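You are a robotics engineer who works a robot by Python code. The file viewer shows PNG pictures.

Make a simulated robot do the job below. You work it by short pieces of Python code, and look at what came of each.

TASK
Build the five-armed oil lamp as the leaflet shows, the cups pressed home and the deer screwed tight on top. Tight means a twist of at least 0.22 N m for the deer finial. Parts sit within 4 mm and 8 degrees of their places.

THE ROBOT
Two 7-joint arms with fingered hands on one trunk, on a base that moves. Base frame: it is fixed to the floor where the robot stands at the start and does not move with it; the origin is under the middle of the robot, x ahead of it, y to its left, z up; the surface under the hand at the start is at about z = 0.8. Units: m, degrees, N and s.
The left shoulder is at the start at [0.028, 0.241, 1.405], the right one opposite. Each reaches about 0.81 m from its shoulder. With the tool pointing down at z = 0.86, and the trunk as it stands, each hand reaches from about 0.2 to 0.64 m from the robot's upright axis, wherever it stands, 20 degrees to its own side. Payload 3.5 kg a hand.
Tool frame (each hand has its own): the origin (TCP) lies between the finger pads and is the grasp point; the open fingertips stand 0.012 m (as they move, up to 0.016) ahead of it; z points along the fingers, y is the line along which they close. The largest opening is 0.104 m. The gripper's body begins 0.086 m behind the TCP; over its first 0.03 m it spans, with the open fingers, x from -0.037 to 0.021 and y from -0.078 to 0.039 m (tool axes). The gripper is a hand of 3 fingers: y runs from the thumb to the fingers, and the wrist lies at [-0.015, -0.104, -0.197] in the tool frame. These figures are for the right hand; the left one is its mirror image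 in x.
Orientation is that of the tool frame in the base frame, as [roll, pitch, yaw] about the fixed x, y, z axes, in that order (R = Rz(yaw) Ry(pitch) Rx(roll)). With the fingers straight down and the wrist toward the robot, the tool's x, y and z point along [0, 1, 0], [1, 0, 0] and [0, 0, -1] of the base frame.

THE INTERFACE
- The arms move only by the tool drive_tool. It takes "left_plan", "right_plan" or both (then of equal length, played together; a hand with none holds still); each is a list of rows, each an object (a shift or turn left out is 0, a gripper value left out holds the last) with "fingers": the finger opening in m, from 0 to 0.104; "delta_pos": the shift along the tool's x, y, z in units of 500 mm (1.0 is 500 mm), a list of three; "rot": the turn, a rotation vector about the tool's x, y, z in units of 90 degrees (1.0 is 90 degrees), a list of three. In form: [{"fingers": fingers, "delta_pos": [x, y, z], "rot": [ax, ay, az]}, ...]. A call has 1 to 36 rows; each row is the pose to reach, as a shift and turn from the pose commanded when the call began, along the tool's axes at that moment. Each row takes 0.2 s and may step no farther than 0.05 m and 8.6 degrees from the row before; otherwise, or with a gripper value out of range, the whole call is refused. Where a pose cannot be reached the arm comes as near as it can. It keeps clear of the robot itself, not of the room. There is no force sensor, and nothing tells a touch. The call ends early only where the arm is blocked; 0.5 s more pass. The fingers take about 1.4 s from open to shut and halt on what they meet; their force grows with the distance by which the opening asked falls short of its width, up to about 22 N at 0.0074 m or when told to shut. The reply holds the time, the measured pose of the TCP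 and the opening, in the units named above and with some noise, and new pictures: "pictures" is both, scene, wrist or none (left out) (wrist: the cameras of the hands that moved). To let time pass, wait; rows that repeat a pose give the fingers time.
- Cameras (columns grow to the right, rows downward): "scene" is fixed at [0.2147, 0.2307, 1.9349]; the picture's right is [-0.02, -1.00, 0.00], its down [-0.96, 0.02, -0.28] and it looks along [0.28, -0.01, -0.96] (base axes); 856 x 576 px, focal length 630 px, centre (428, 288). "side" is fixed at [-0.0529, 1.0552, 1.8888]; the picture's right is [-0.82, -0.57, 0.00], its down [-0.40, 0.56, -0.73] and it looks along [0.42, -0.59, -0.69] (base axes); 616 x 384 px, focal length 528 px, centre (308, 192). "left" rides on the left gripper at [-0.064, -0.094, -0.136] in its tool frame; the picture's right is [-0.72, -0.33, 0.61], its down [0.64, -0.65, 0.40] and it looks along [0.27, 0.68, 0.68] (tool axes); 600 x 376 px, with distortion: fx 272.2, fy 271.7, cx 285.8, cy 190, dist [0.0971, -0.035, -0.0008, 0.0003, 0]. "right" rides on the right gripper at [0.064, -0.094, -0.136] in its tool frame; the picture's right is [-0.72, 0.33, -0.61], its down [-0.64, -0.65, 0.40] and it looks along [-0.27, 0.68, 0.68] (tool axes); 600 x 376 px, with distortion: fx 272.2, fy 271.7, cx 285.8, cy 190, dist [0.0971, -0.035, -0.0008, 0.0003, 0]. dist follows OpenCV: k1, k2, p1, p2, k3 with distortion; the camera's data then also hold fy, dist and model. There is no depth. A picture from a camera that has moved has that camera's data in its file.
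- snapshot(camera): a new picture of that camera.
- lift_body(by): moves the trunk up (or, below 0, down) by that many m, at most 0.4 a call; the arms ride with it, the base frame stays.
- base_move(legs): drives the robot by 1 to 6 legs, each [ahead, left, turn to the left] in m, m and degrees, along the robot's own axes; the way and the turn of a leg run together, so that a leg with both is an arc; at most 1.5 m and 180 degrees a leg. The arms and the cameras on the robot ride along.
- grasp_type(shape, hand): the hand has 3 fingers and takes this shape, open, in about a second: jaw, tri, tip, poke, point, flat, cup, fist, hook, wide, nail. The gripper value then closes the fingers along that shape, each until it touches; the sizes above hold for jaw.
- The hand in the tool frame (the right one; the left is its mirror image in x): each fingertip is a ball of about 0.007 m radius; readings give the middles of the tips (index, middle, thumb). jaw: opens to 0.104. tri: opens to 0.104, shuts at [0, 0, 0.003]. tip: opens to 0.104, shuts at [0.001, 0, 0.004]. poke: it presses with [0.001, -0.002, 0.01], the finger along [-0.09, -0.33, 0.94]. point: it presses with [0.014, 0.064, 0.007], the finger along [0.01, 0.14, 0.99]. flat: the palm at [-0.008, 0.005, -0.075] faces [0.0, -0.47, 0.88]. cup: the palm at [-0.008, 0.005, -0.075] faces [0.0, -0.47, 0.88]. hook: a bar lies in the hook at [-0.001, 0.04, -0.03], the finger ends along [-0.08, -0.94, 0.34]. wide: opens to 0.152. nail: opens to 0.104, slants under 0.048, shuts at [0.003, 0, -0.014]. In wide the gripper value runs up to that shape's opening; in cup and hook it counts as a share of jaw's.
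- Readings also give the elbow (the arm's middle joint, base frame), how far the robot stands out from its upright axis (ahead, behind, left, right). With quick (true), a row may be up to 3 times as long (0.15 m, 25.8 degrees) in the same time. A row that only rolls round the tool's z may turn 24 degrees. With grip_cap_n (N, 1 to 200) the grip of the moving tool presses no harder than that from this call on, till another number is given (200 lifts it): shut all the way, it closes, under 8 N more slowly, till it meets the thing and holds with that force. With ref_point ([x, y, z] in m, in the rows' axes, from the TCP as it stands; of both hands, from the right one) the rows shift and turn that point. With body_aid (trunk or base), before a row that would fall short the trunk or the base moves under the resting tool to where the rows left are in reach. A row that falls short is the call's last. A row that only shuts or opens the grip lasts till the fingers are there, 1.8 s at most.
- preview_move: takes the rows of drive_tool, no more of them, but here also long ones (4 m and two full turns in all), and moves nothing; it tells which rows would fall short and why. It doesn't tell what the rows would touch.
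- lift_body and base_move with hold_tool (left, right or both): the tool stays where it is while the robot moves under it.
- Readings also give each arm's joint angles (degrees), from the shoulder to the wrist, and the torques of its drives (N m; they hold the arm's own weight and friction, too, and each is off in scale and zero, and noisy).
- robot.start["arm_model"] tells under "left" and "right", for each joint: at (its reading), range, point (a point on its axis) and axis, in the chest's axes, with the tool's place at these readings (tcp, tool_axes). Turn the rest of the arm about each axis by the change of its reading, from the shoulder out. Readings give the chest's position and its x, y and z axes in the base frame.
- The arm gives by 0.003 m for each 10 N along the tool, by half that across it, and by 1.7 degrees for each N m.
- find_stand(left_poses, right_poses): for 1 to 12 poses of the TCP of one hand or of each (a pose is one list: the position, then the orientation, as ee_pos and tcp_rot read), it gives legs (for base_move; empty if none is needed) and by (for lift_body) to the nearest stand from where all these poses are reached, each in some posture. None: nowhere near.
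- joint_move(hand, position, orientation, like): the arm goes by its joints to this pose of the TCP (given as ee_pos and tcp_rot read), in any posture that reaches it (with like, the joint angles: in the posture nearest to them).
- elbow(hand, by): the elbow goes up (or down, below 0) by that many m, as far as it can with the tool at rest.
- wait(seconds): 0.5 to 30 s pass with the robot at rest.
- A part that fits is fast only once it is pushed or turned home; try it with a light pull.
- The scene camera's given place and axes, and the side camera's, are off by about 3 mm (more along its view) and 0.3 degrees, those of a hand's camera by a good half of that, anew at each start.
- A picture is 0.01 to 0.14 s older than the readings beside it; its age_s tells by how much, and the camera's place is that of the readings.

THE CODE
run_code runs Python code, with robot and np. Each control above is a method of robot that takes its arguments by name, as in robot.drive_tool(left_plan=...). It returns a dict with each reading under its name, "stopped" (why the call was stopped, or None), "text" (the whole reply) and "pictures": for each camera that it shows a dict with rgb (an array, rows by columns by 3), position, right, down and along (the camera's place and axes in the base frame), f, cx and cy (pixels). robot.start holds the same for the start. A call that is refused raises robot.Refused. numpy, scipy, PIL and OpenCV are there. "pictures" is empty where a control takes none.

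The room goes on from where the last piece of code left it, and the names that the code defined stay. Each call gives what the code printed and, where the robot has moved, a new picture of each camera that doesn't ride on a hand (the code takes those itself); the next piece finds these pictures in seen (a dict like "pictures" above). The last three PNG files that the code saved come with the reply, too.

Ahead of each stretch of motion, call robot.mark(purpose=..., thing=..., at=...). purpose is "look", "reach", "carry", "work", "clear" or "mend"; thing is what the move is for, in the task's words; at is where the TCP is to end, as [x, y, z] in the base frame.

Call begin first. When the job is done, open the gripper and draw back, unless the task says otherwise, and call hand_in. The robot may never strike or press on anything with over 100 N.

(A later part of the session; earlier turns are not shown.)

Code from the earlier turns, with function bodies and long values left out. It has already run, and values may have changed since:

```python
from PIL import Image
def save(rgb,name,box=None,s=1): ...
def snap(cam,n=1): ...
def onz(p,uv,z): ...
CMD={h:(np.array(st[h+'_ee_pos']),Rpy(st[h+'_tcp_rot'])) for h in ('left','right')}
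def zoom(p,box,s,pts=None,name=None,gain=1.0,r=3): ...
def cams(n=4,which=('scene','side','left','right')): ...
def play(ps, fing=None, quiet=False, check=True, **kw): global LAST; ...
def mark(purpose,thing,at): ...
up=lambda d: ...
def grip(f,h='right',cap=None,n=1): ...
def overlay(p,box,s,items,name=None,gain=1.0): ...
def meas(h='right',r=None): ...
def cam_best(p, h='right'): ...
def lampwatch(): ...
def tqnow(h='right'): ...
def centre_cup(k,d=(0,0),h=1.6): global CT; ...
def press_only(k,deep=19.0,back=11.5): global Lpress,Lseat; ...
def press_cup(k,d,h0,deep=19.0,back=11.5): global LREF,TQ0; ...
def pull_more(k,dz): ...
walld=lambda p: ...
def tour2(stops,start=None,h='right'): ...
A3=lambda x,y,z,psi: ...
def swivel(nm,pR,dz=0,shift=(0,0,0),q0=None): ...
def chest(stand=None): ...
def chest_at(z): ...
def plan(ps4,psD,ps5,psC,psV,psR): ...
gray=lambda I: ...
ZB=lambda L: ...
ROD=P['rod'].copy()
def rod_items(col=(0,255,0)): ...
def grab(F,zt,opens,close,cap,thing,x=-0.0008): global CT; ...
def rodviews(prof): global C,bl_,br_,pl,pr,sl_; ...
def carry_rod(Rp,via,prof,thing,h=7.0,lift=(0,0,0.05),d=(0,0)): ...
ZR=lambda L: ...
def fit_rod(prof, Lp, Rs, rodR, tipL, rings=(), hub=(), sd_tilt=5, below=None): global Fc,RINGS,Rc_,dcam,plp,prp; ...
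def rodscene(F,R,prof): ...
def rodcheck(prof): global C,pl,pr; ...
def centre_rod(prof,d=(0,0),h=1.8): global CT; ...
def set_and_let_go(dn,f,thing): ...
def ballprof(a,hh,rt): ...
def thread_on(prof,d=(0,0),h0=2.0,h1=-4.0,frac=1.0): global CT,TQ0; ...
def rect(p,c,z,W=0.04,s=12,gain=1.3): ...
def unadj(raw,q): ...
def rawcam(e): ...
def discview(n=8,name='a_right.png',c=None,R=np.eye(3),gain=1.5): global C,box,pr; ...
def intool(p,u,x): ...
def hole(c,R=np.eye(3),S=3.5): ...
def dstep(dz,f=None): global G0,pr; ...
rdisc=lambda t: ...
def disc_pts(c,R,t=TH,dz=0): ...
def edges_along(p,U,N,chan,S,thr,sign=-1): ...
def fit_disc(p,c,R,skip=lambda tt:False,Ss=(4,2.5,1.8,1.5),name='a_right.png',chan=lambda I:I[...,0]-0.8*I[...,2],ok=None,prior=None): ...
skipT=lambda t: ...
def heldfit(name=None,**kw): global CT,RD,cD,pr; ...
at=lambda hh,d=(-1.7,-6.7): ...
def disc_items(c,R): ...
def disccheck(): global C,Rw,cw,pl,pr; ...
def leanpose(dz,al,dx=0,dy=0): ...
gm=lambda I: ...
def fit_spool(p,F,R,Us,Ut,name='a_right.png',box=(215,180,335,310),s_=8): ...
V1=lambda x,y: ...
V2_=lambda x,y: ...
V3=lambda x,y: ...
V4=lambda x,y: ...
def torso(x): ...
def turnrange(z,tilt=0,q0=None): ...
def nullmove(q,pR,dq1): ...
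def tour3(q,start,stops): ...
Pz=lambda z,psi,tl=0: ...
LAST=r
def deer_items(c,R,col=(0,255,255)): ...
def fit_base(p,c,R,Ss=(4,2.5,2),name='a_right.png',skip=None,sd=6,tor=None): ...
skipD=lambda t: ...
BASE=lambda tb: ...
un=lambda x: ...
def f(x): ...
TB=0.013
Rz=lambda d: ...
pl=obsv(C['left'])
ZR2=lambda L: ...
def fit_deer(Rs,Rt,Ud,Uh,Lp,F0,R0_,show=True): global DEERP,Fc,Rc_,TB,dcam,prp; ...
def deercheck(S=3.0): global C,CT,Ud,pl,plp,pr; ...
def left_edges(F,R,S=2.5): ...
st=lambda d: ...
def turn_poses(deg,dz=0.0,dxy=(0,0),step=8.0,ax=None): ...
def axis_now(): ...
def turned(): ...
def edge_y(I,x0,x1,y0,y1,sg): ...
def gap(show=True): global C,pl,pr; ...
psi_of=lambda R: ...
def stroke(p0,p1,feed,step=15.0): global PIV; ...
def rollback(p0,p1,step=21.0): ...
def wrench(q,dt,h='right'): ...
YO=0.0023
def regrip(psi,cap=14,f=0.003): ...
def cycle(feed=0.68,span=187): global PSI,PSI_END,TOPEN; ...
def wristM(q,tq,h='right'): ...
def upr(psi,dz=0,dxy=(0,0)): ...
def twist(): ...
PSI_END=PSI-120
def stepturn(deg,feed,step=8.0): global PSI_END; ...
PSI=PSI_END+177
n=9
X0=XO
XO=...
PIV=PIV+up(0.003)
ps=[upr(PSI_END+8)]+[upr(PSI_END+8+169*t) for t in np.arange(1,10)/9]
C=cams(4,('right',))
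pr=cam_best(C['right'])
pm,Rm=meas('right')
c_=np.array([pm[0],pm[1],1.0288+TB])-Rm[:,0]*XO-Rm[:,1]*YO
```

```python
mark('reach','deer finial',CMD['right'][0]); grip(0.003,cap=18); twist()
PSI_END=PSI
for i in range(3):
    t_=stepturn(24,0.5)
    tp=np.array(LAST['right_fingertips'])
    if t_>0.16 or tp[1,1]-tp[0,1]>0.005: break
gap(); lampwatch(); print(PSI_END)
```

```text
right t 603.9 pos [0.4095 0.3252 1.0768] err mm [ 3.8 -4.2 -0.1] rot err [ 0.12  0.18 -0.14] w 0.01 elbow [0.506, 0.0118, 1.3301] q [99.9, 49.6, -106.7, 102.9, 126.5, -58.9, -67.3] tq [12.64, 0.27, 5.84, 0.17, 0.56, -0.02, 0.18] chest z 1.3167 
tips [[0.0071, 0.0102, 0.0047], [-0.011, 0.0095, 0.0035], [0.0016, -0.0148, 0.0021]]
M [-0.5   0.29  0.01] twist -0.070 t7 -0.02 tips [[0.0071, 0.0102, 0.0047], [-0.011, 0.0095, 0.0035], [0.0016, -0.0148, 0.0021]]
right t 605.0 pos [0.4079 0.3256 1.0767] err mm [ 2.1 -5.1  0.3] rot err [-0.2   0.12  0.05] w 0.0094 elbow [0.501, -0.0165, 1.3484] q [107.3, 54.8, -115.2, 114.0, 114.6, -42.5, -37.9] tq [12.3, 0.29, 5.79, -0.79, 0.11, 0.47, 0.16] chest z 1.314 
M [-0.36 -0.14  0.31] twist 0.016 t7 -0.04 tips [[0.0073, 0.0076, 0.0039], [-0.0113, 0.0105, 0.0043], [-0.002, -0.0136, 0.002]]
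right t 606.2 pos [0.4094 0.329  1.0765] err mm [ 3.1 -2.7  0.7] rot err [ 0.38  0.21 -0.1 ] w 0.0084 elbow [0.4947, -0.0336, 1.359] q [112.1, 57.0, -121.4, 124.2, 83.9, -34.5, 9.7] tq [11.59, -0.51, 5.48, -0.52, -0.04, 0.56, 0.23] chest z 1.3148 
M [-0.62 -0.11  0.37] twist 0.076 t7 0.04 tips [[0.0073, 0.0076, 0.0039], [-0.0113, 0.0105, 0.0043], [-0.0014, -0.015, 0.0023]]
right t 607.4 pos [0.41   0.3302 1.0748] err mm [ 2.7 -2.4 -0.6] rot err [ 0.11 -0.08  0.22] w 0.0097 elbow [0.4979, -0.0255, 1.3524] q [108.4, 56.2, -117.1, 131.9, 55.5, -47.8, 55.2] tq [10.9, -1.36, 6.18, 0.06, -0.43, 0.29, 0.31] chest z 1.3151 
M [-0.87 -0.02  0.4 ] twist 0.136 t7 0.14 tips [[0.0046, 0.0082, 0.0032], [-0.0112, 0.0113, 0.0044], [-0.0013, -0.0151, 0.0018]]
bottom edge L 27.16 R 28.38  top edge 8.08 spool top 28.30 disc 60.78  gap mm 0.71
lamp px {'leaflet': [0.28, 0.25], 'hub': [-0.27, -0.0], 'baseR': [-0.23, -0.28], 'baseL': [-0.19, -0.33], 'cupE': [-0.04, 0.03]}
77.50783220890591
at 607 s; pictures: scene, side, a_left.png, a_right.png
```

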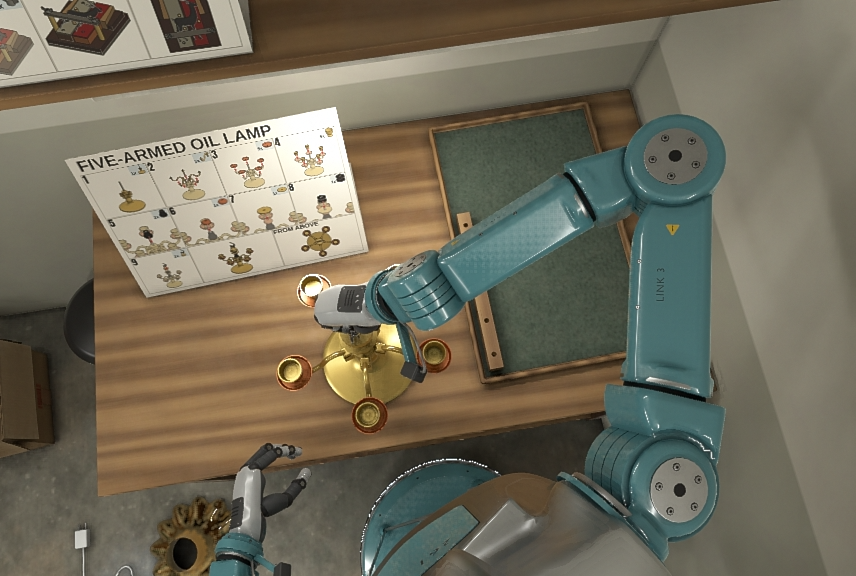

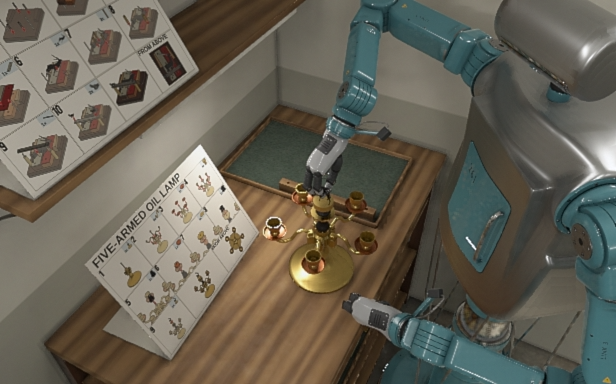

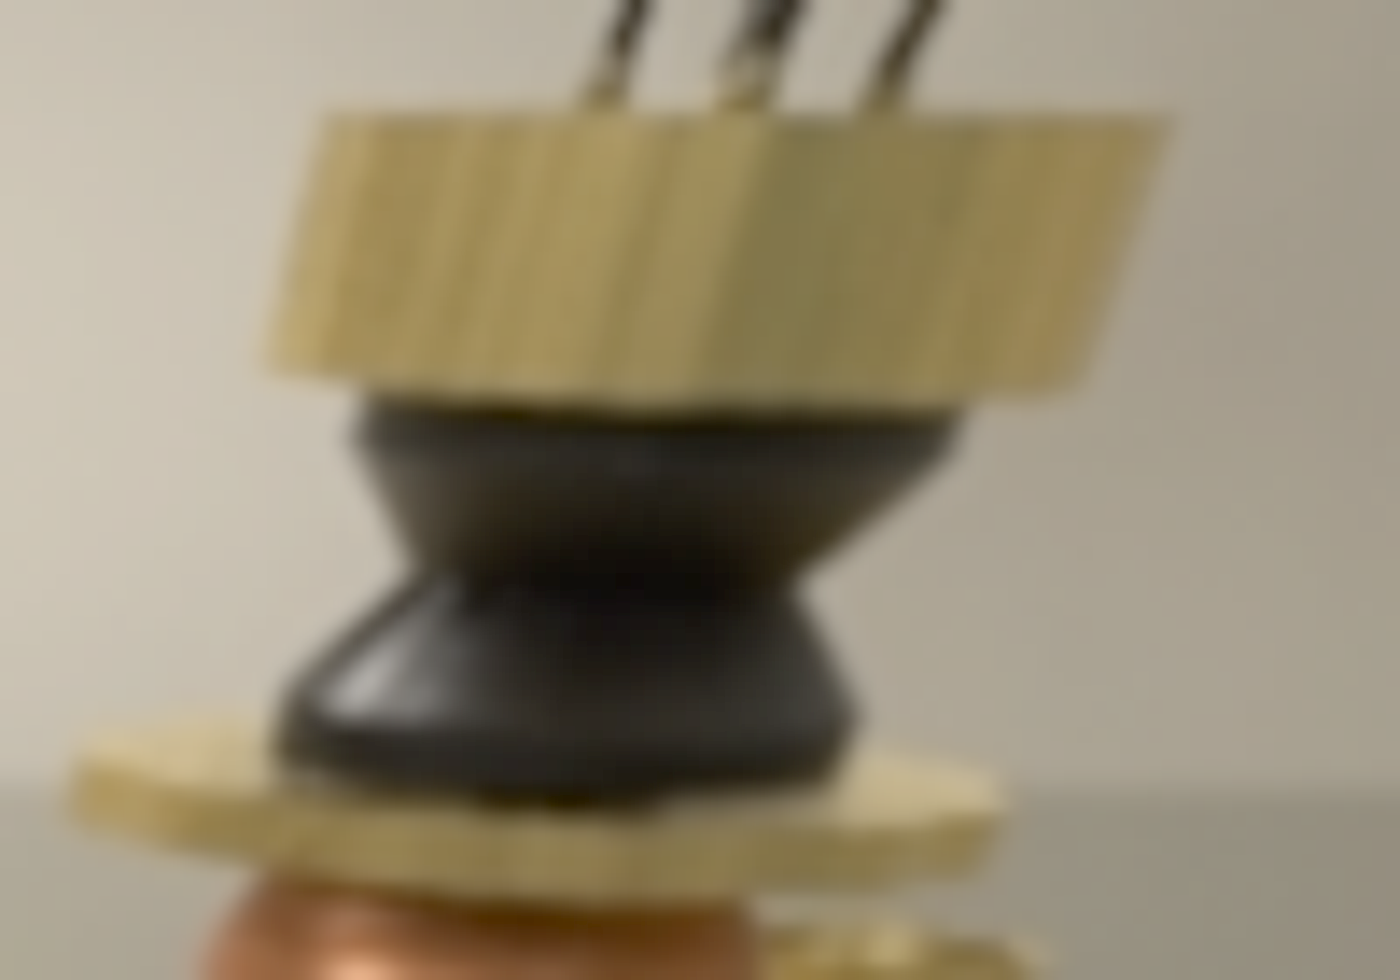

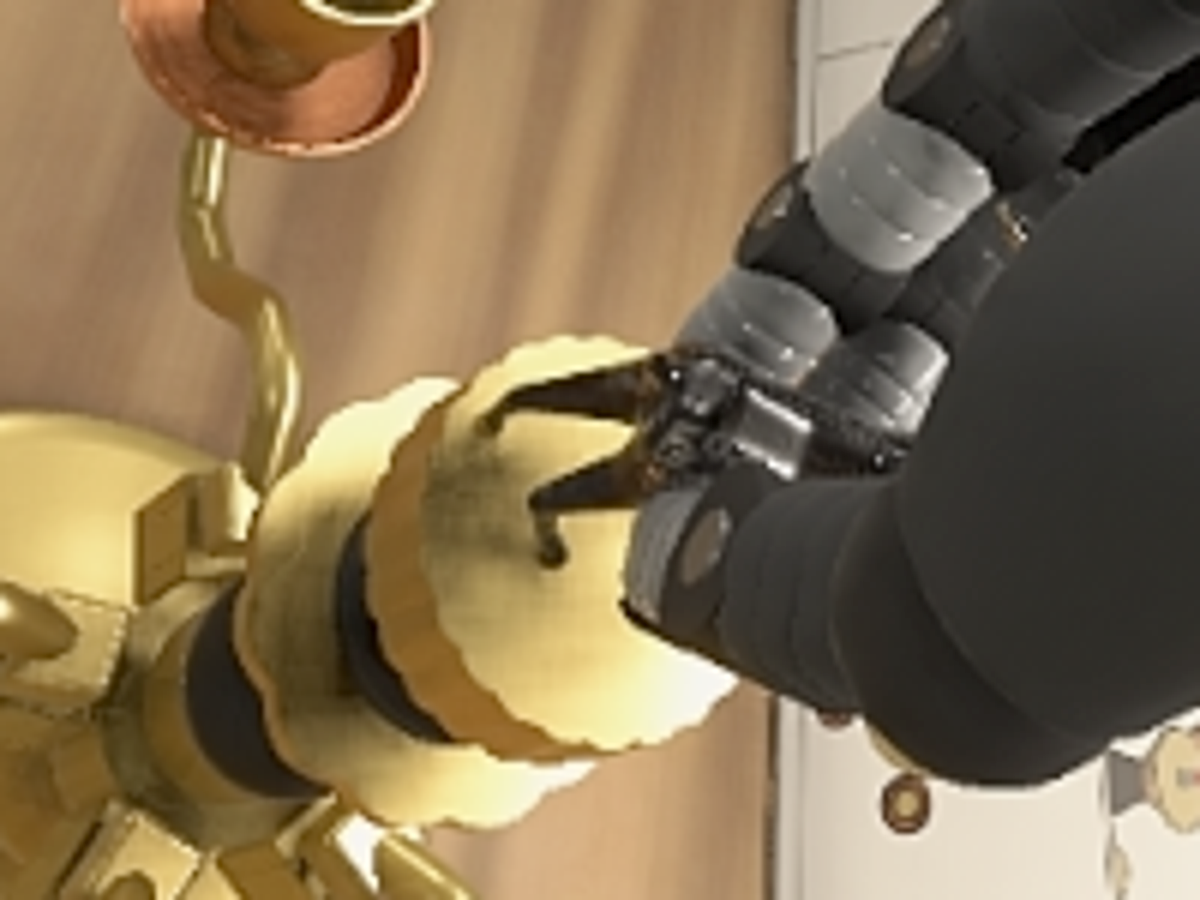

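```python
HIST=[(PSI_END,pr,meas('right'))]
for i in range(2):
    t_=stepturn(14,0.4,7.0)
    tp=np.array(LAST['right_fingertips'])
    if t_>0.28 or tp[1,1]-tp[0,1]>0.007: break
gap(); lampwatch(); print(PSI_END); HIST.append((PSI_END,pr,meas('right')))
```

```text
right t 608.3 pos [0.4114 0.3303 1.0743] err mm [ 3.5 -2.5 -0.7] rot err [0.25 0.25 0.42] w 0.009 elbow [0.4984, -0.0089, 1.3486] q [106.9, 53.5, -115.3, 134.6, 48.7, -58.6, 74.3] tq [12.5, -0.88, 6.06, -0.4, -0.63, -0.06, 0.28] chest z 1.3144 
M [-0.86 -0.07  0.41] twist 0.113 t7 0.11 tips [[0.0065, 0.0059, 0.0025], [-0.0098, 0.0112, 0.0049], [-0.002, -0.0148, 0.0019]]
right t 609.7 pos [0.4126 0.3298 1.075 ] err mm [ 3.9 -3.2  0.5] rot err [ 0.41 -0.1   0.35] w 0.0084 elbow [0.5032, 0.0146, 1.345] q [104.6, 49.1, -112.7, 136.1, 46.1, -71.5, 91.0] tq [11.87, -1.57, 6.57, 0.97, -0.7, 0.03, 0.46] chest z 1.3144 
M [-0.89  0.31  0.34] twist 0.246 t7 0.33 tips [[0.0065, 0.0059, 0.0025], [-0.0088, 0.0118, 0.0055], [-0.002, -0.0148, 0.0019]]
bottom edge L 27.02 R 28.06  top edge 8.00 spool top 28.16 disc 60.74  gap mm 0.78
lamp px {'leaflet': [0.1, 0.13], 'hub': [-0.12, 0.06], 'baseR': [0.03, -0.13], 'baseL': [-0.05, -0.15], 'cupE': [-0.03, 0.09]}
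49.50783220890591
at 610 s; pictures: scene, side, a_left.png, a_right.png
```

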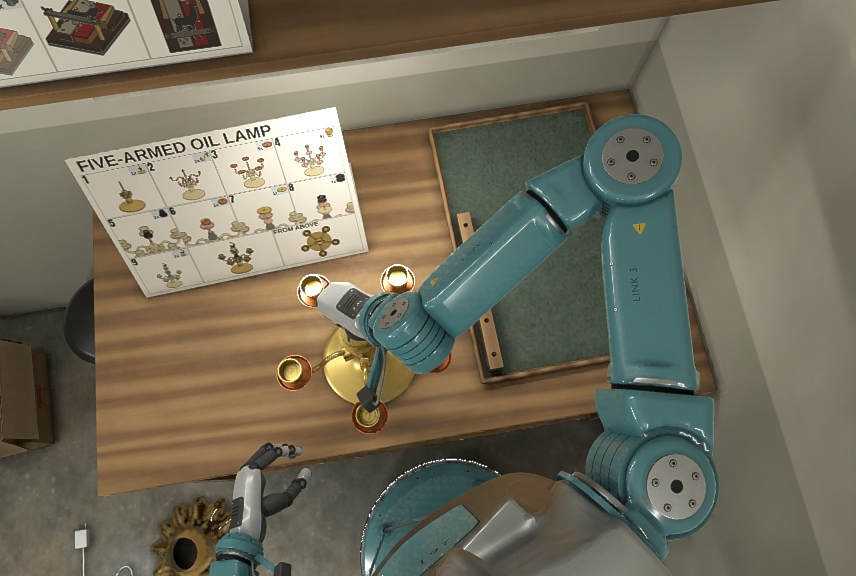

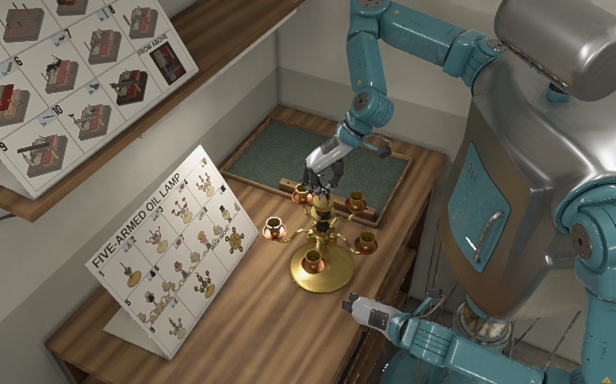

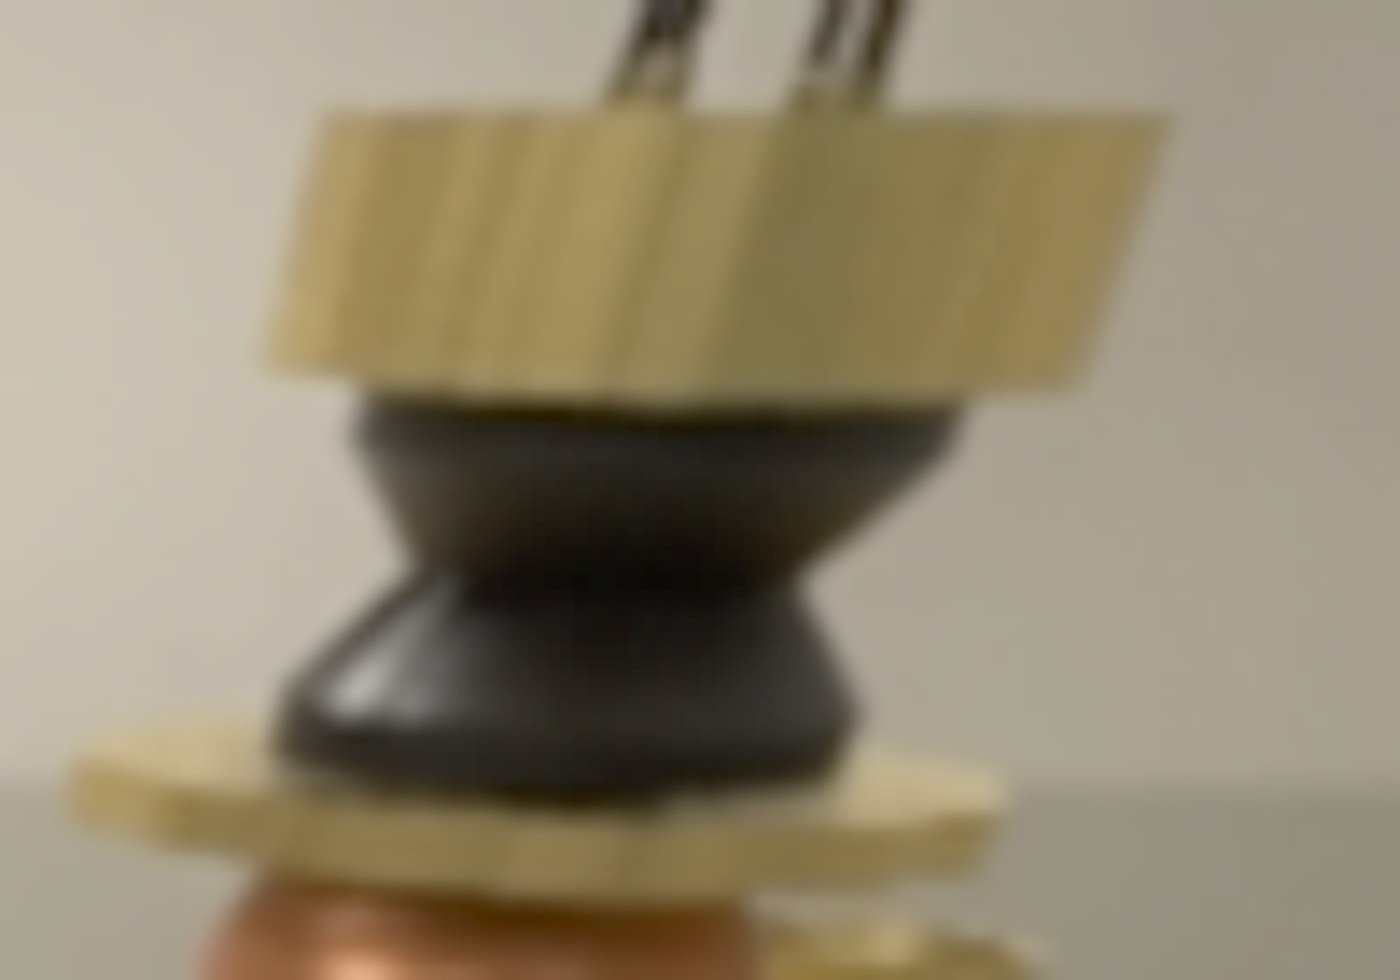

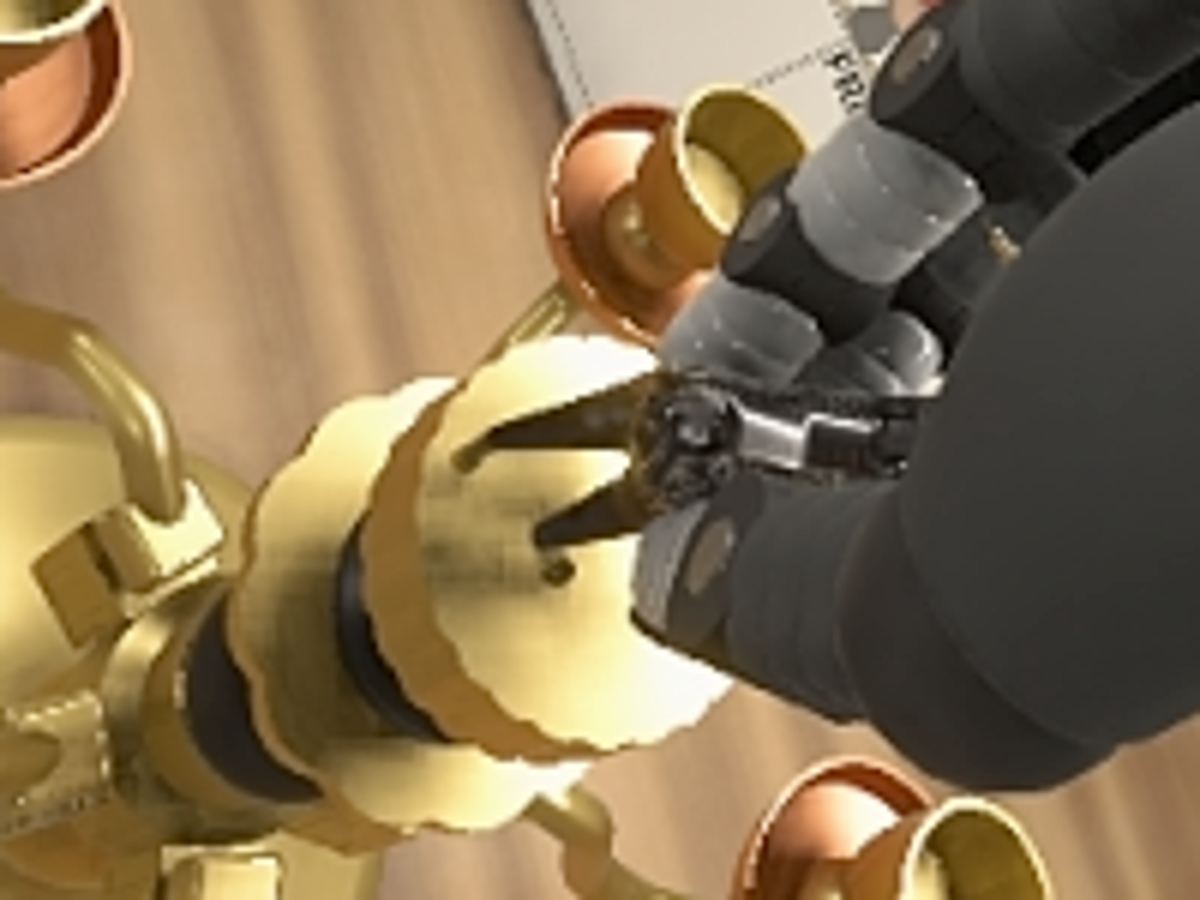

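```python
def feet(p,uv):
    X=[onz(p,(150+u/6,170+v/6),1.0288+TB+0.001) for u,v in uv]; d_=np.array(X[0])-np.array(X[1])
    return np.degrees(np.arctan2(d_[1],d_[0])), np.linalg.norm(d_), np.round(np.mean(X,0),4)
import inspect; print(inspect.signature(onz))
try:
    print(HIST[0][0],feet(HIST[0][1],[(490,425),(552,553)])); print(HIST[1][0],feet(HIST[1][1],[(465,460),(557,571)]))
except Exception as e: print(e)
PL_PREV=pl
stroke(PSI_END,PSI_END-8,0.0,4.0); PSI_END-=8; twist()
gap(); lampwatch(); HIST.append((PSI_END,pr,meas('right')))
```

```text
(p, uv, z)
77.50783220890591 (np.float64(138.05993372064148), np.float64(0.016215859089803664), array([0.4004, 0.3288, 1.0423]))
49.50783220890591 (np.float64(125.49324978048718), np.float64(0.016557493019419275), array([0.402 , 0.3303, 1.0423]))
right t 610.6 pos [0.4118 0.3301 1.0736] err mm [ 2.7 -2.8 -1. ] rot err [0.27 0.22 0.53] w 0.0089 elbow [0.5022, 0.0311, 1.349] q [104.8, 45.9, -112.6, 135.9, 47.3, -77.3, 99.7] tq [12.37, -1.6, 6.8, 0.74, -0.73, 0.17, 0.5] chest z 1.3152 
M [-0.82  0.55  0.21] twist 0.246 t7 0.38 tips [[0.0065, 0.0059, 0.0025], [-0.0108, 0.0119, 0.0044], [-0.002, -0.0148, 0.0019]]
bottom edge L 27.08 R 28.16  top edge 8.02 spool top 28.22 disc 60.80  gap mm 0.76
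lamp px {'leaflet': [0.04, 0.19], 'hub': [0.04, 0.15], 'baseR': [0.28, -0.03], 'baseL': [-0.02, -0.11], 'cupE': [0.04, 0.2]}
at 611 s; pictures: scene, side, a_left.png, a_right.png
```

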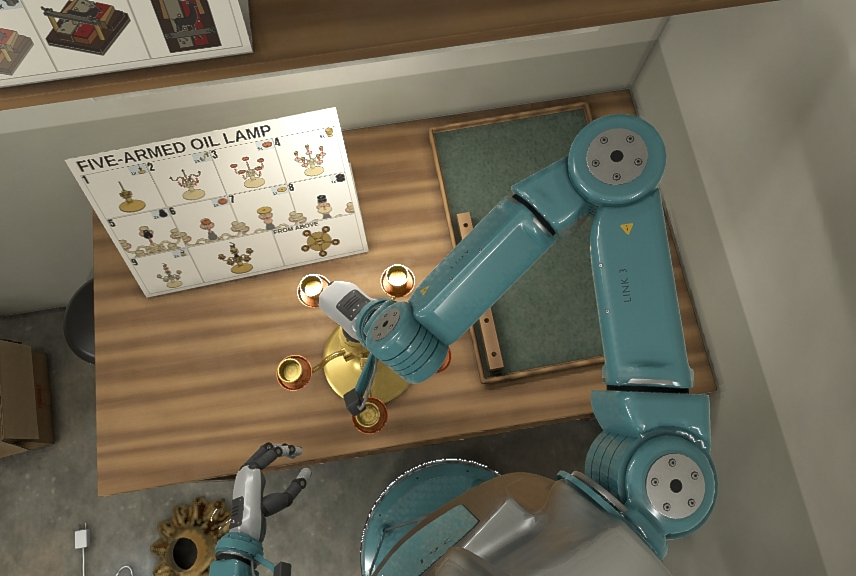

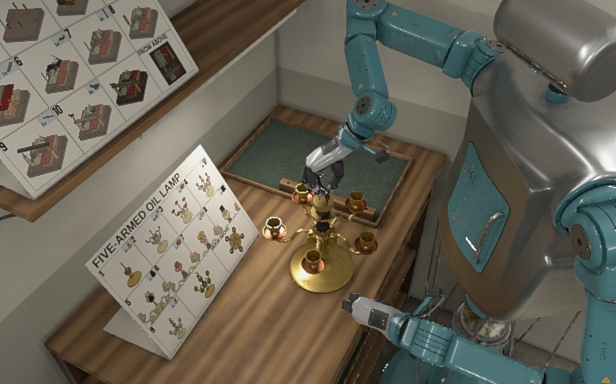

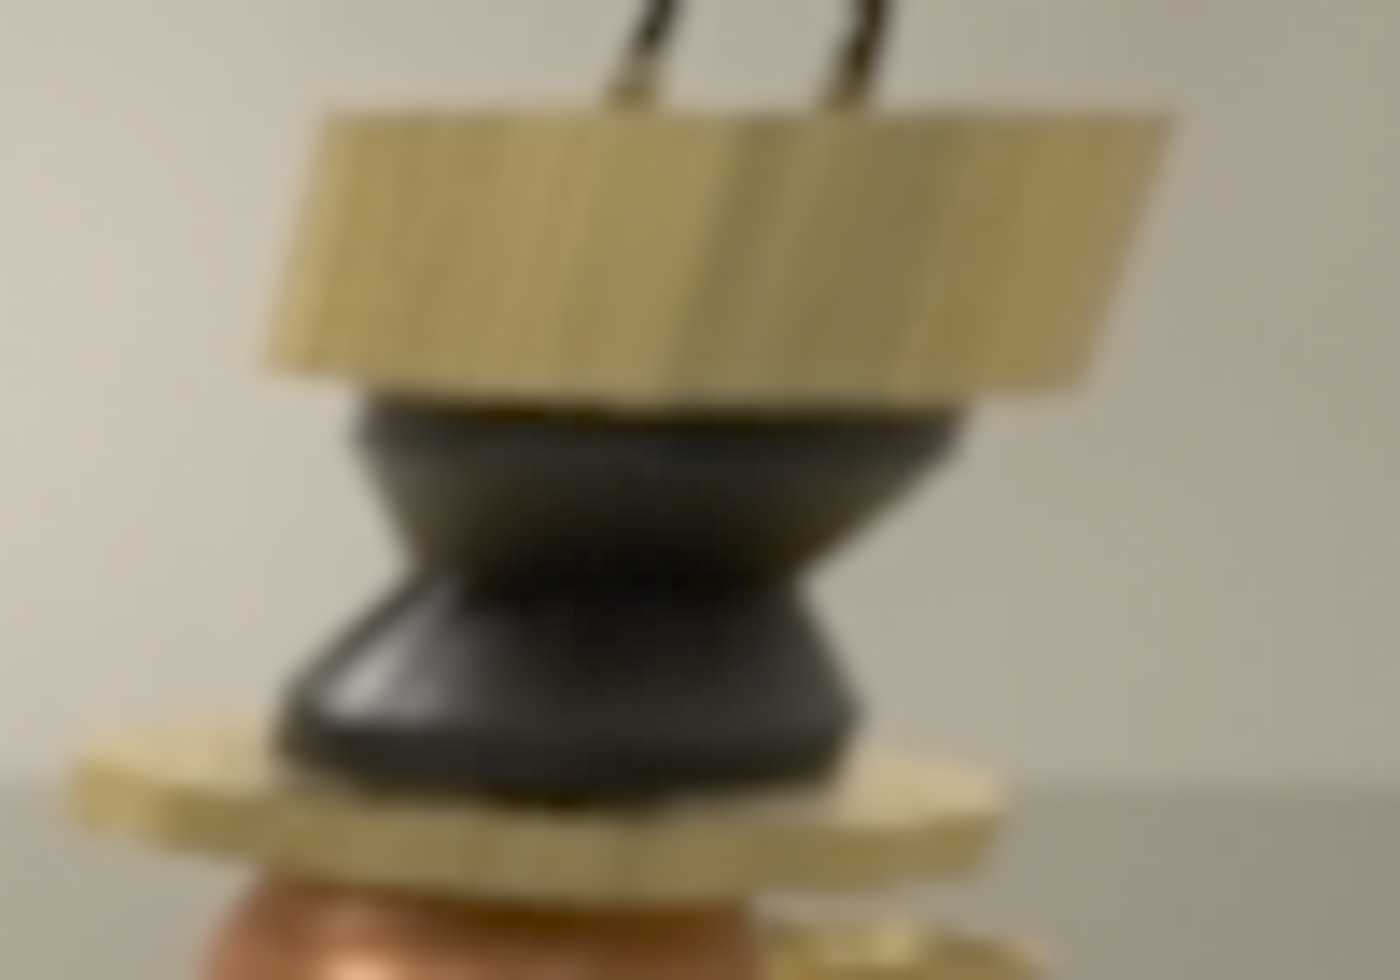

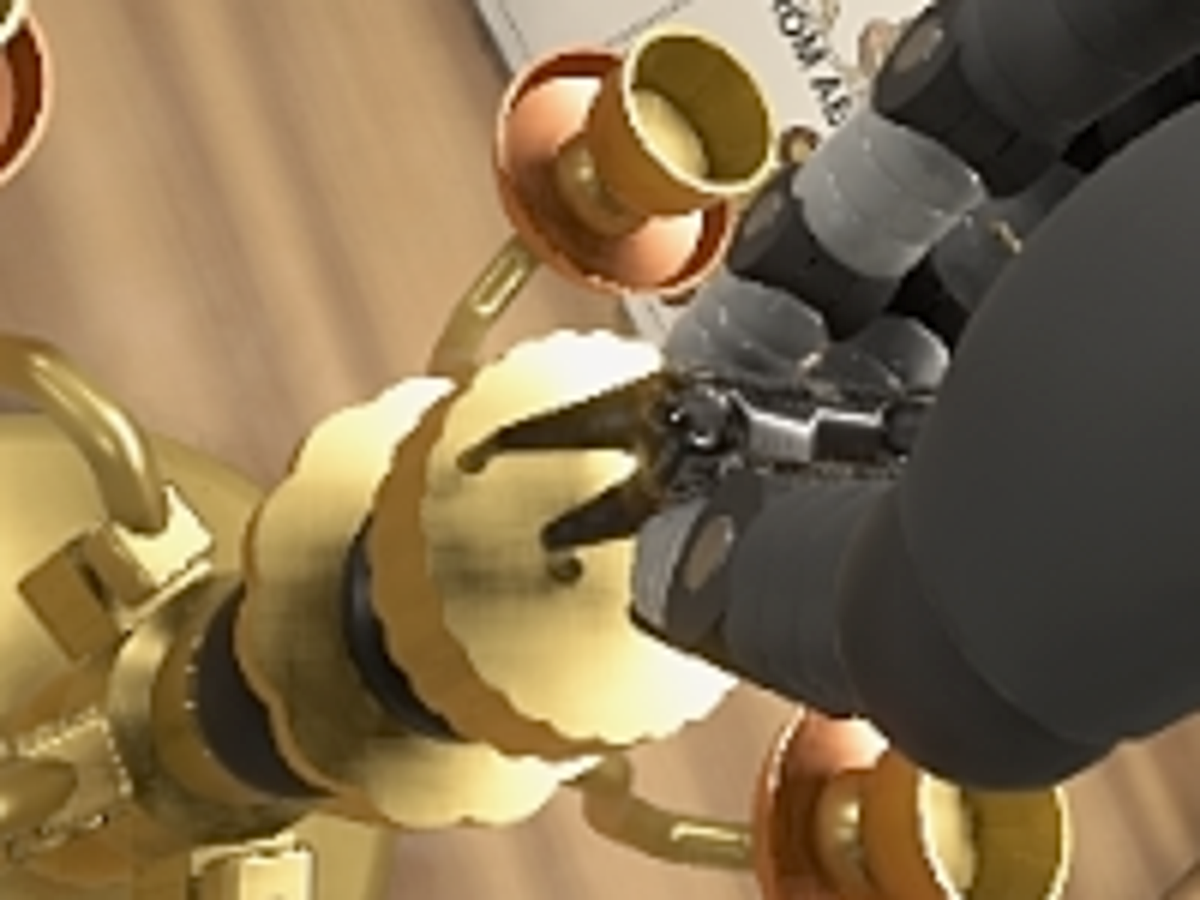

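```python
print(HIST[2][0],feet(HIST[2][1],[(470,461),(566,570)]))
stroke(PSI_END,PSI_END-12,0.0,4.0); PSI_END-=12; twist()
gap(); lampwatch(); HIST.append((PSI_END,pr,meas('right')))
```

```text
41.50783220890591 (np.float64(119.5242454822062), np.float64(0.016647357414074842), array([0.4011, 0.3317, 1.0423]))
right t 611.7 pos [0.4133 0.3294 1.073 ] err mm [ 3.5 -3.4 -1.6] rot err [-0.01  0.24  0.6 ] w 0.009 elbow [0.5026, 0.0563, 1.3409] q [103.1, 41.3, -110.5, 134.6, 50.1, -86.8, 111.2] tq [14.05, -1.83, 7.72, 0.35, -1.28, -0.14, 0.58] chest z 1.3152 
M [-1.28  0.62  0.26] twist 0.295 t7 0.48 tips [[0.0065, 0.0059, 0.0025], [-0.012, 0.0119, 0.0046], [-0.0017, -0.0134, 0.0021]]
bottom edge L 26.96 R 27.98  top edge 7.92 spool top 28.02 disc 60.68  gap mm 0.72
lamp px {'leaflet': [-0.05, 0.01], 'hub': [0.02, 0.26], 'baseR': [0.4, 0.1], 'baseL': [0.07, 0.09], 'cupE': [0.02, 0.26]}
at 612 s; pictures: scene, side, a_left.png, a_right.png
```

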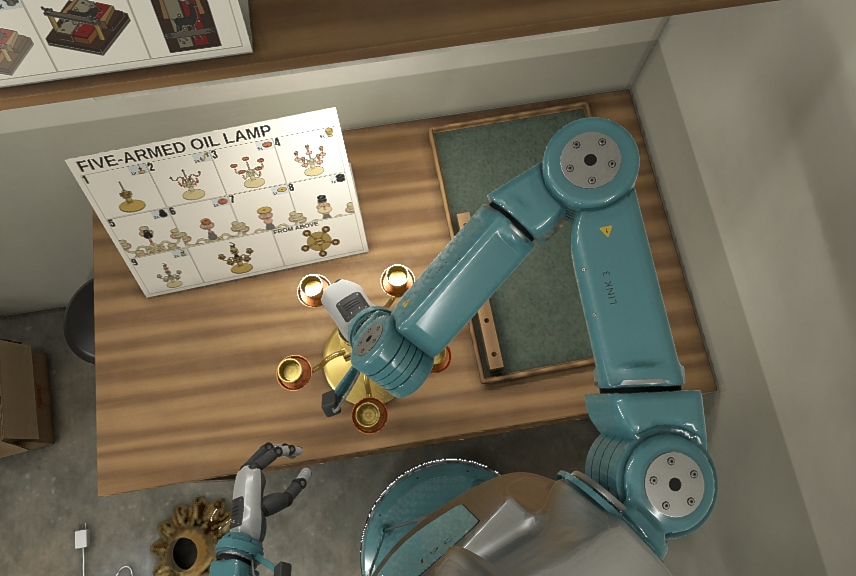

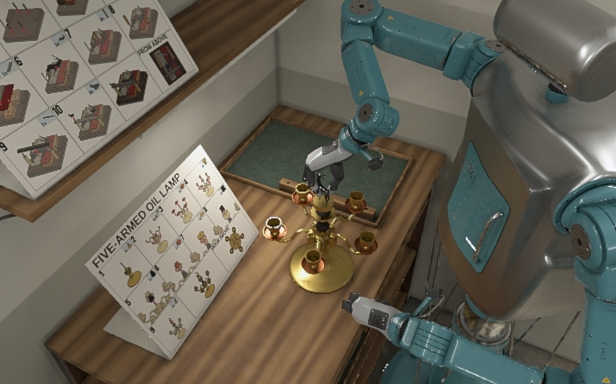

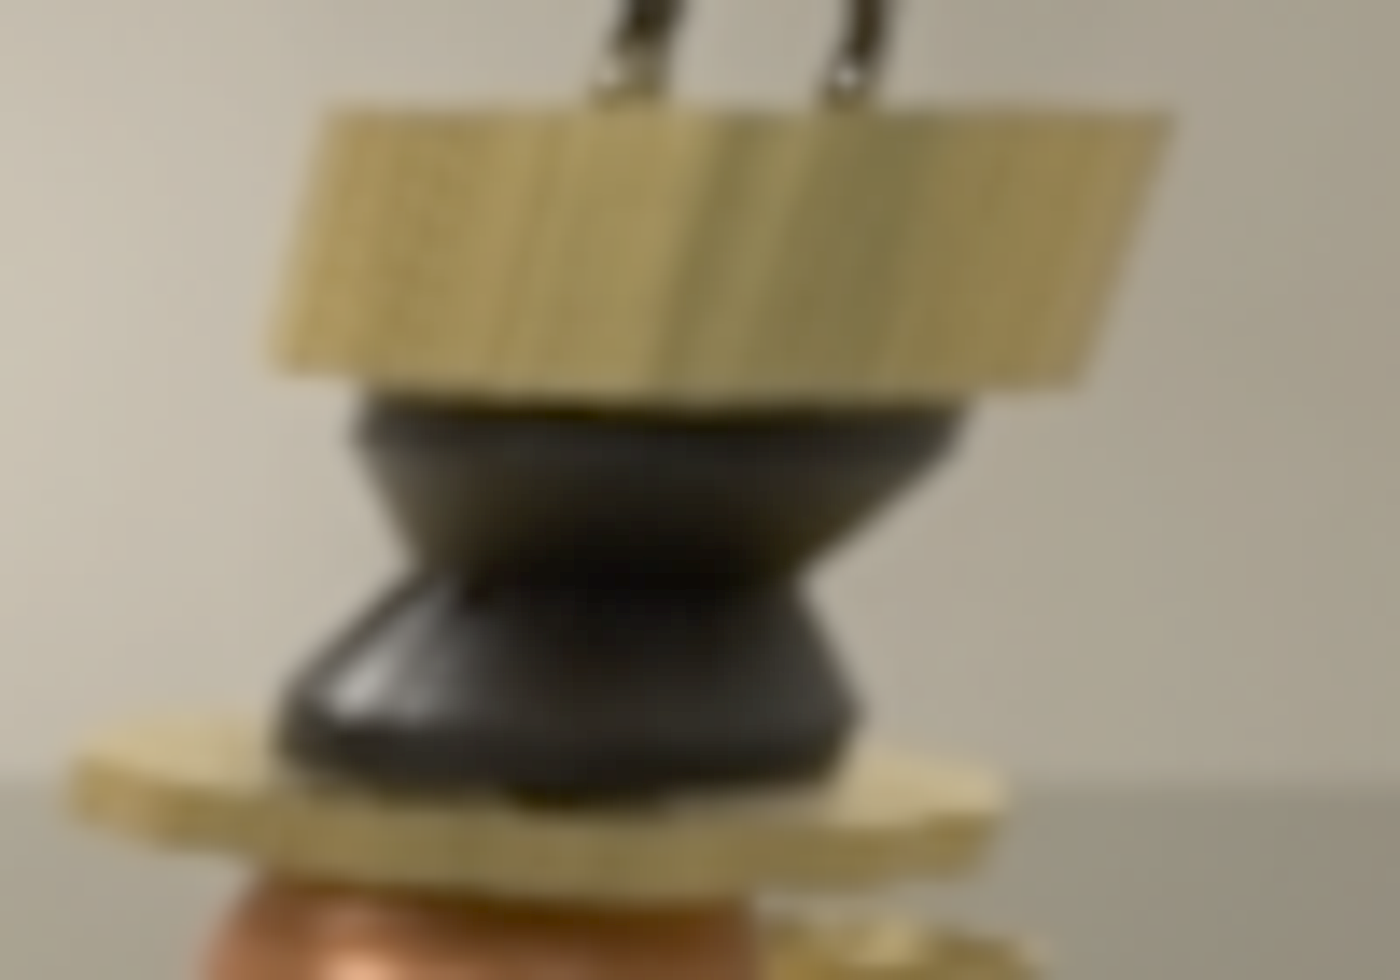

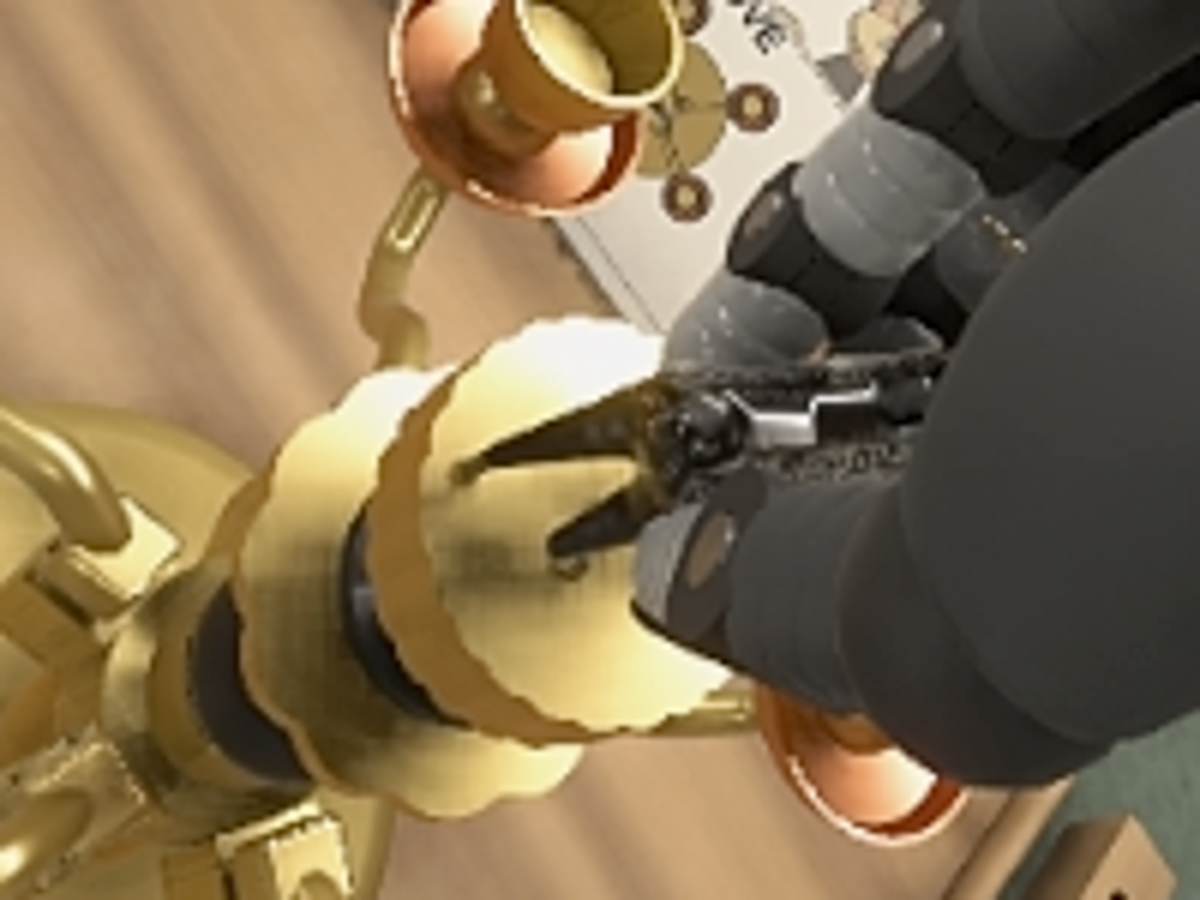

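```python
print(HIST[3][0],feet(HIST[3][1],[(462,472),(570,567)]))
ps_=snap('scene',10); zoom(ps_,(150,215,365,300),7,name='a_scene.png')
print(pl['rgb'].shape); save(np.array(Image.fromarray(pl['rgb']).resize((1500,940),Image.BICUBIC)),'a_left.png')
save(np.array(Image.fromarray(pr['rgb']).resize((1500,940),Image.BICUBIC)),'a_right.png')
```

```text
29.50783220890591 (np.float64(115.47181042942371), np.float64(0.01667126053705785), array([0.4023, 0.3326, 1.0423]))
(376, 600, 3)
at 612 s; pictures: a_scene.png, a_left.png, a_right.png
```

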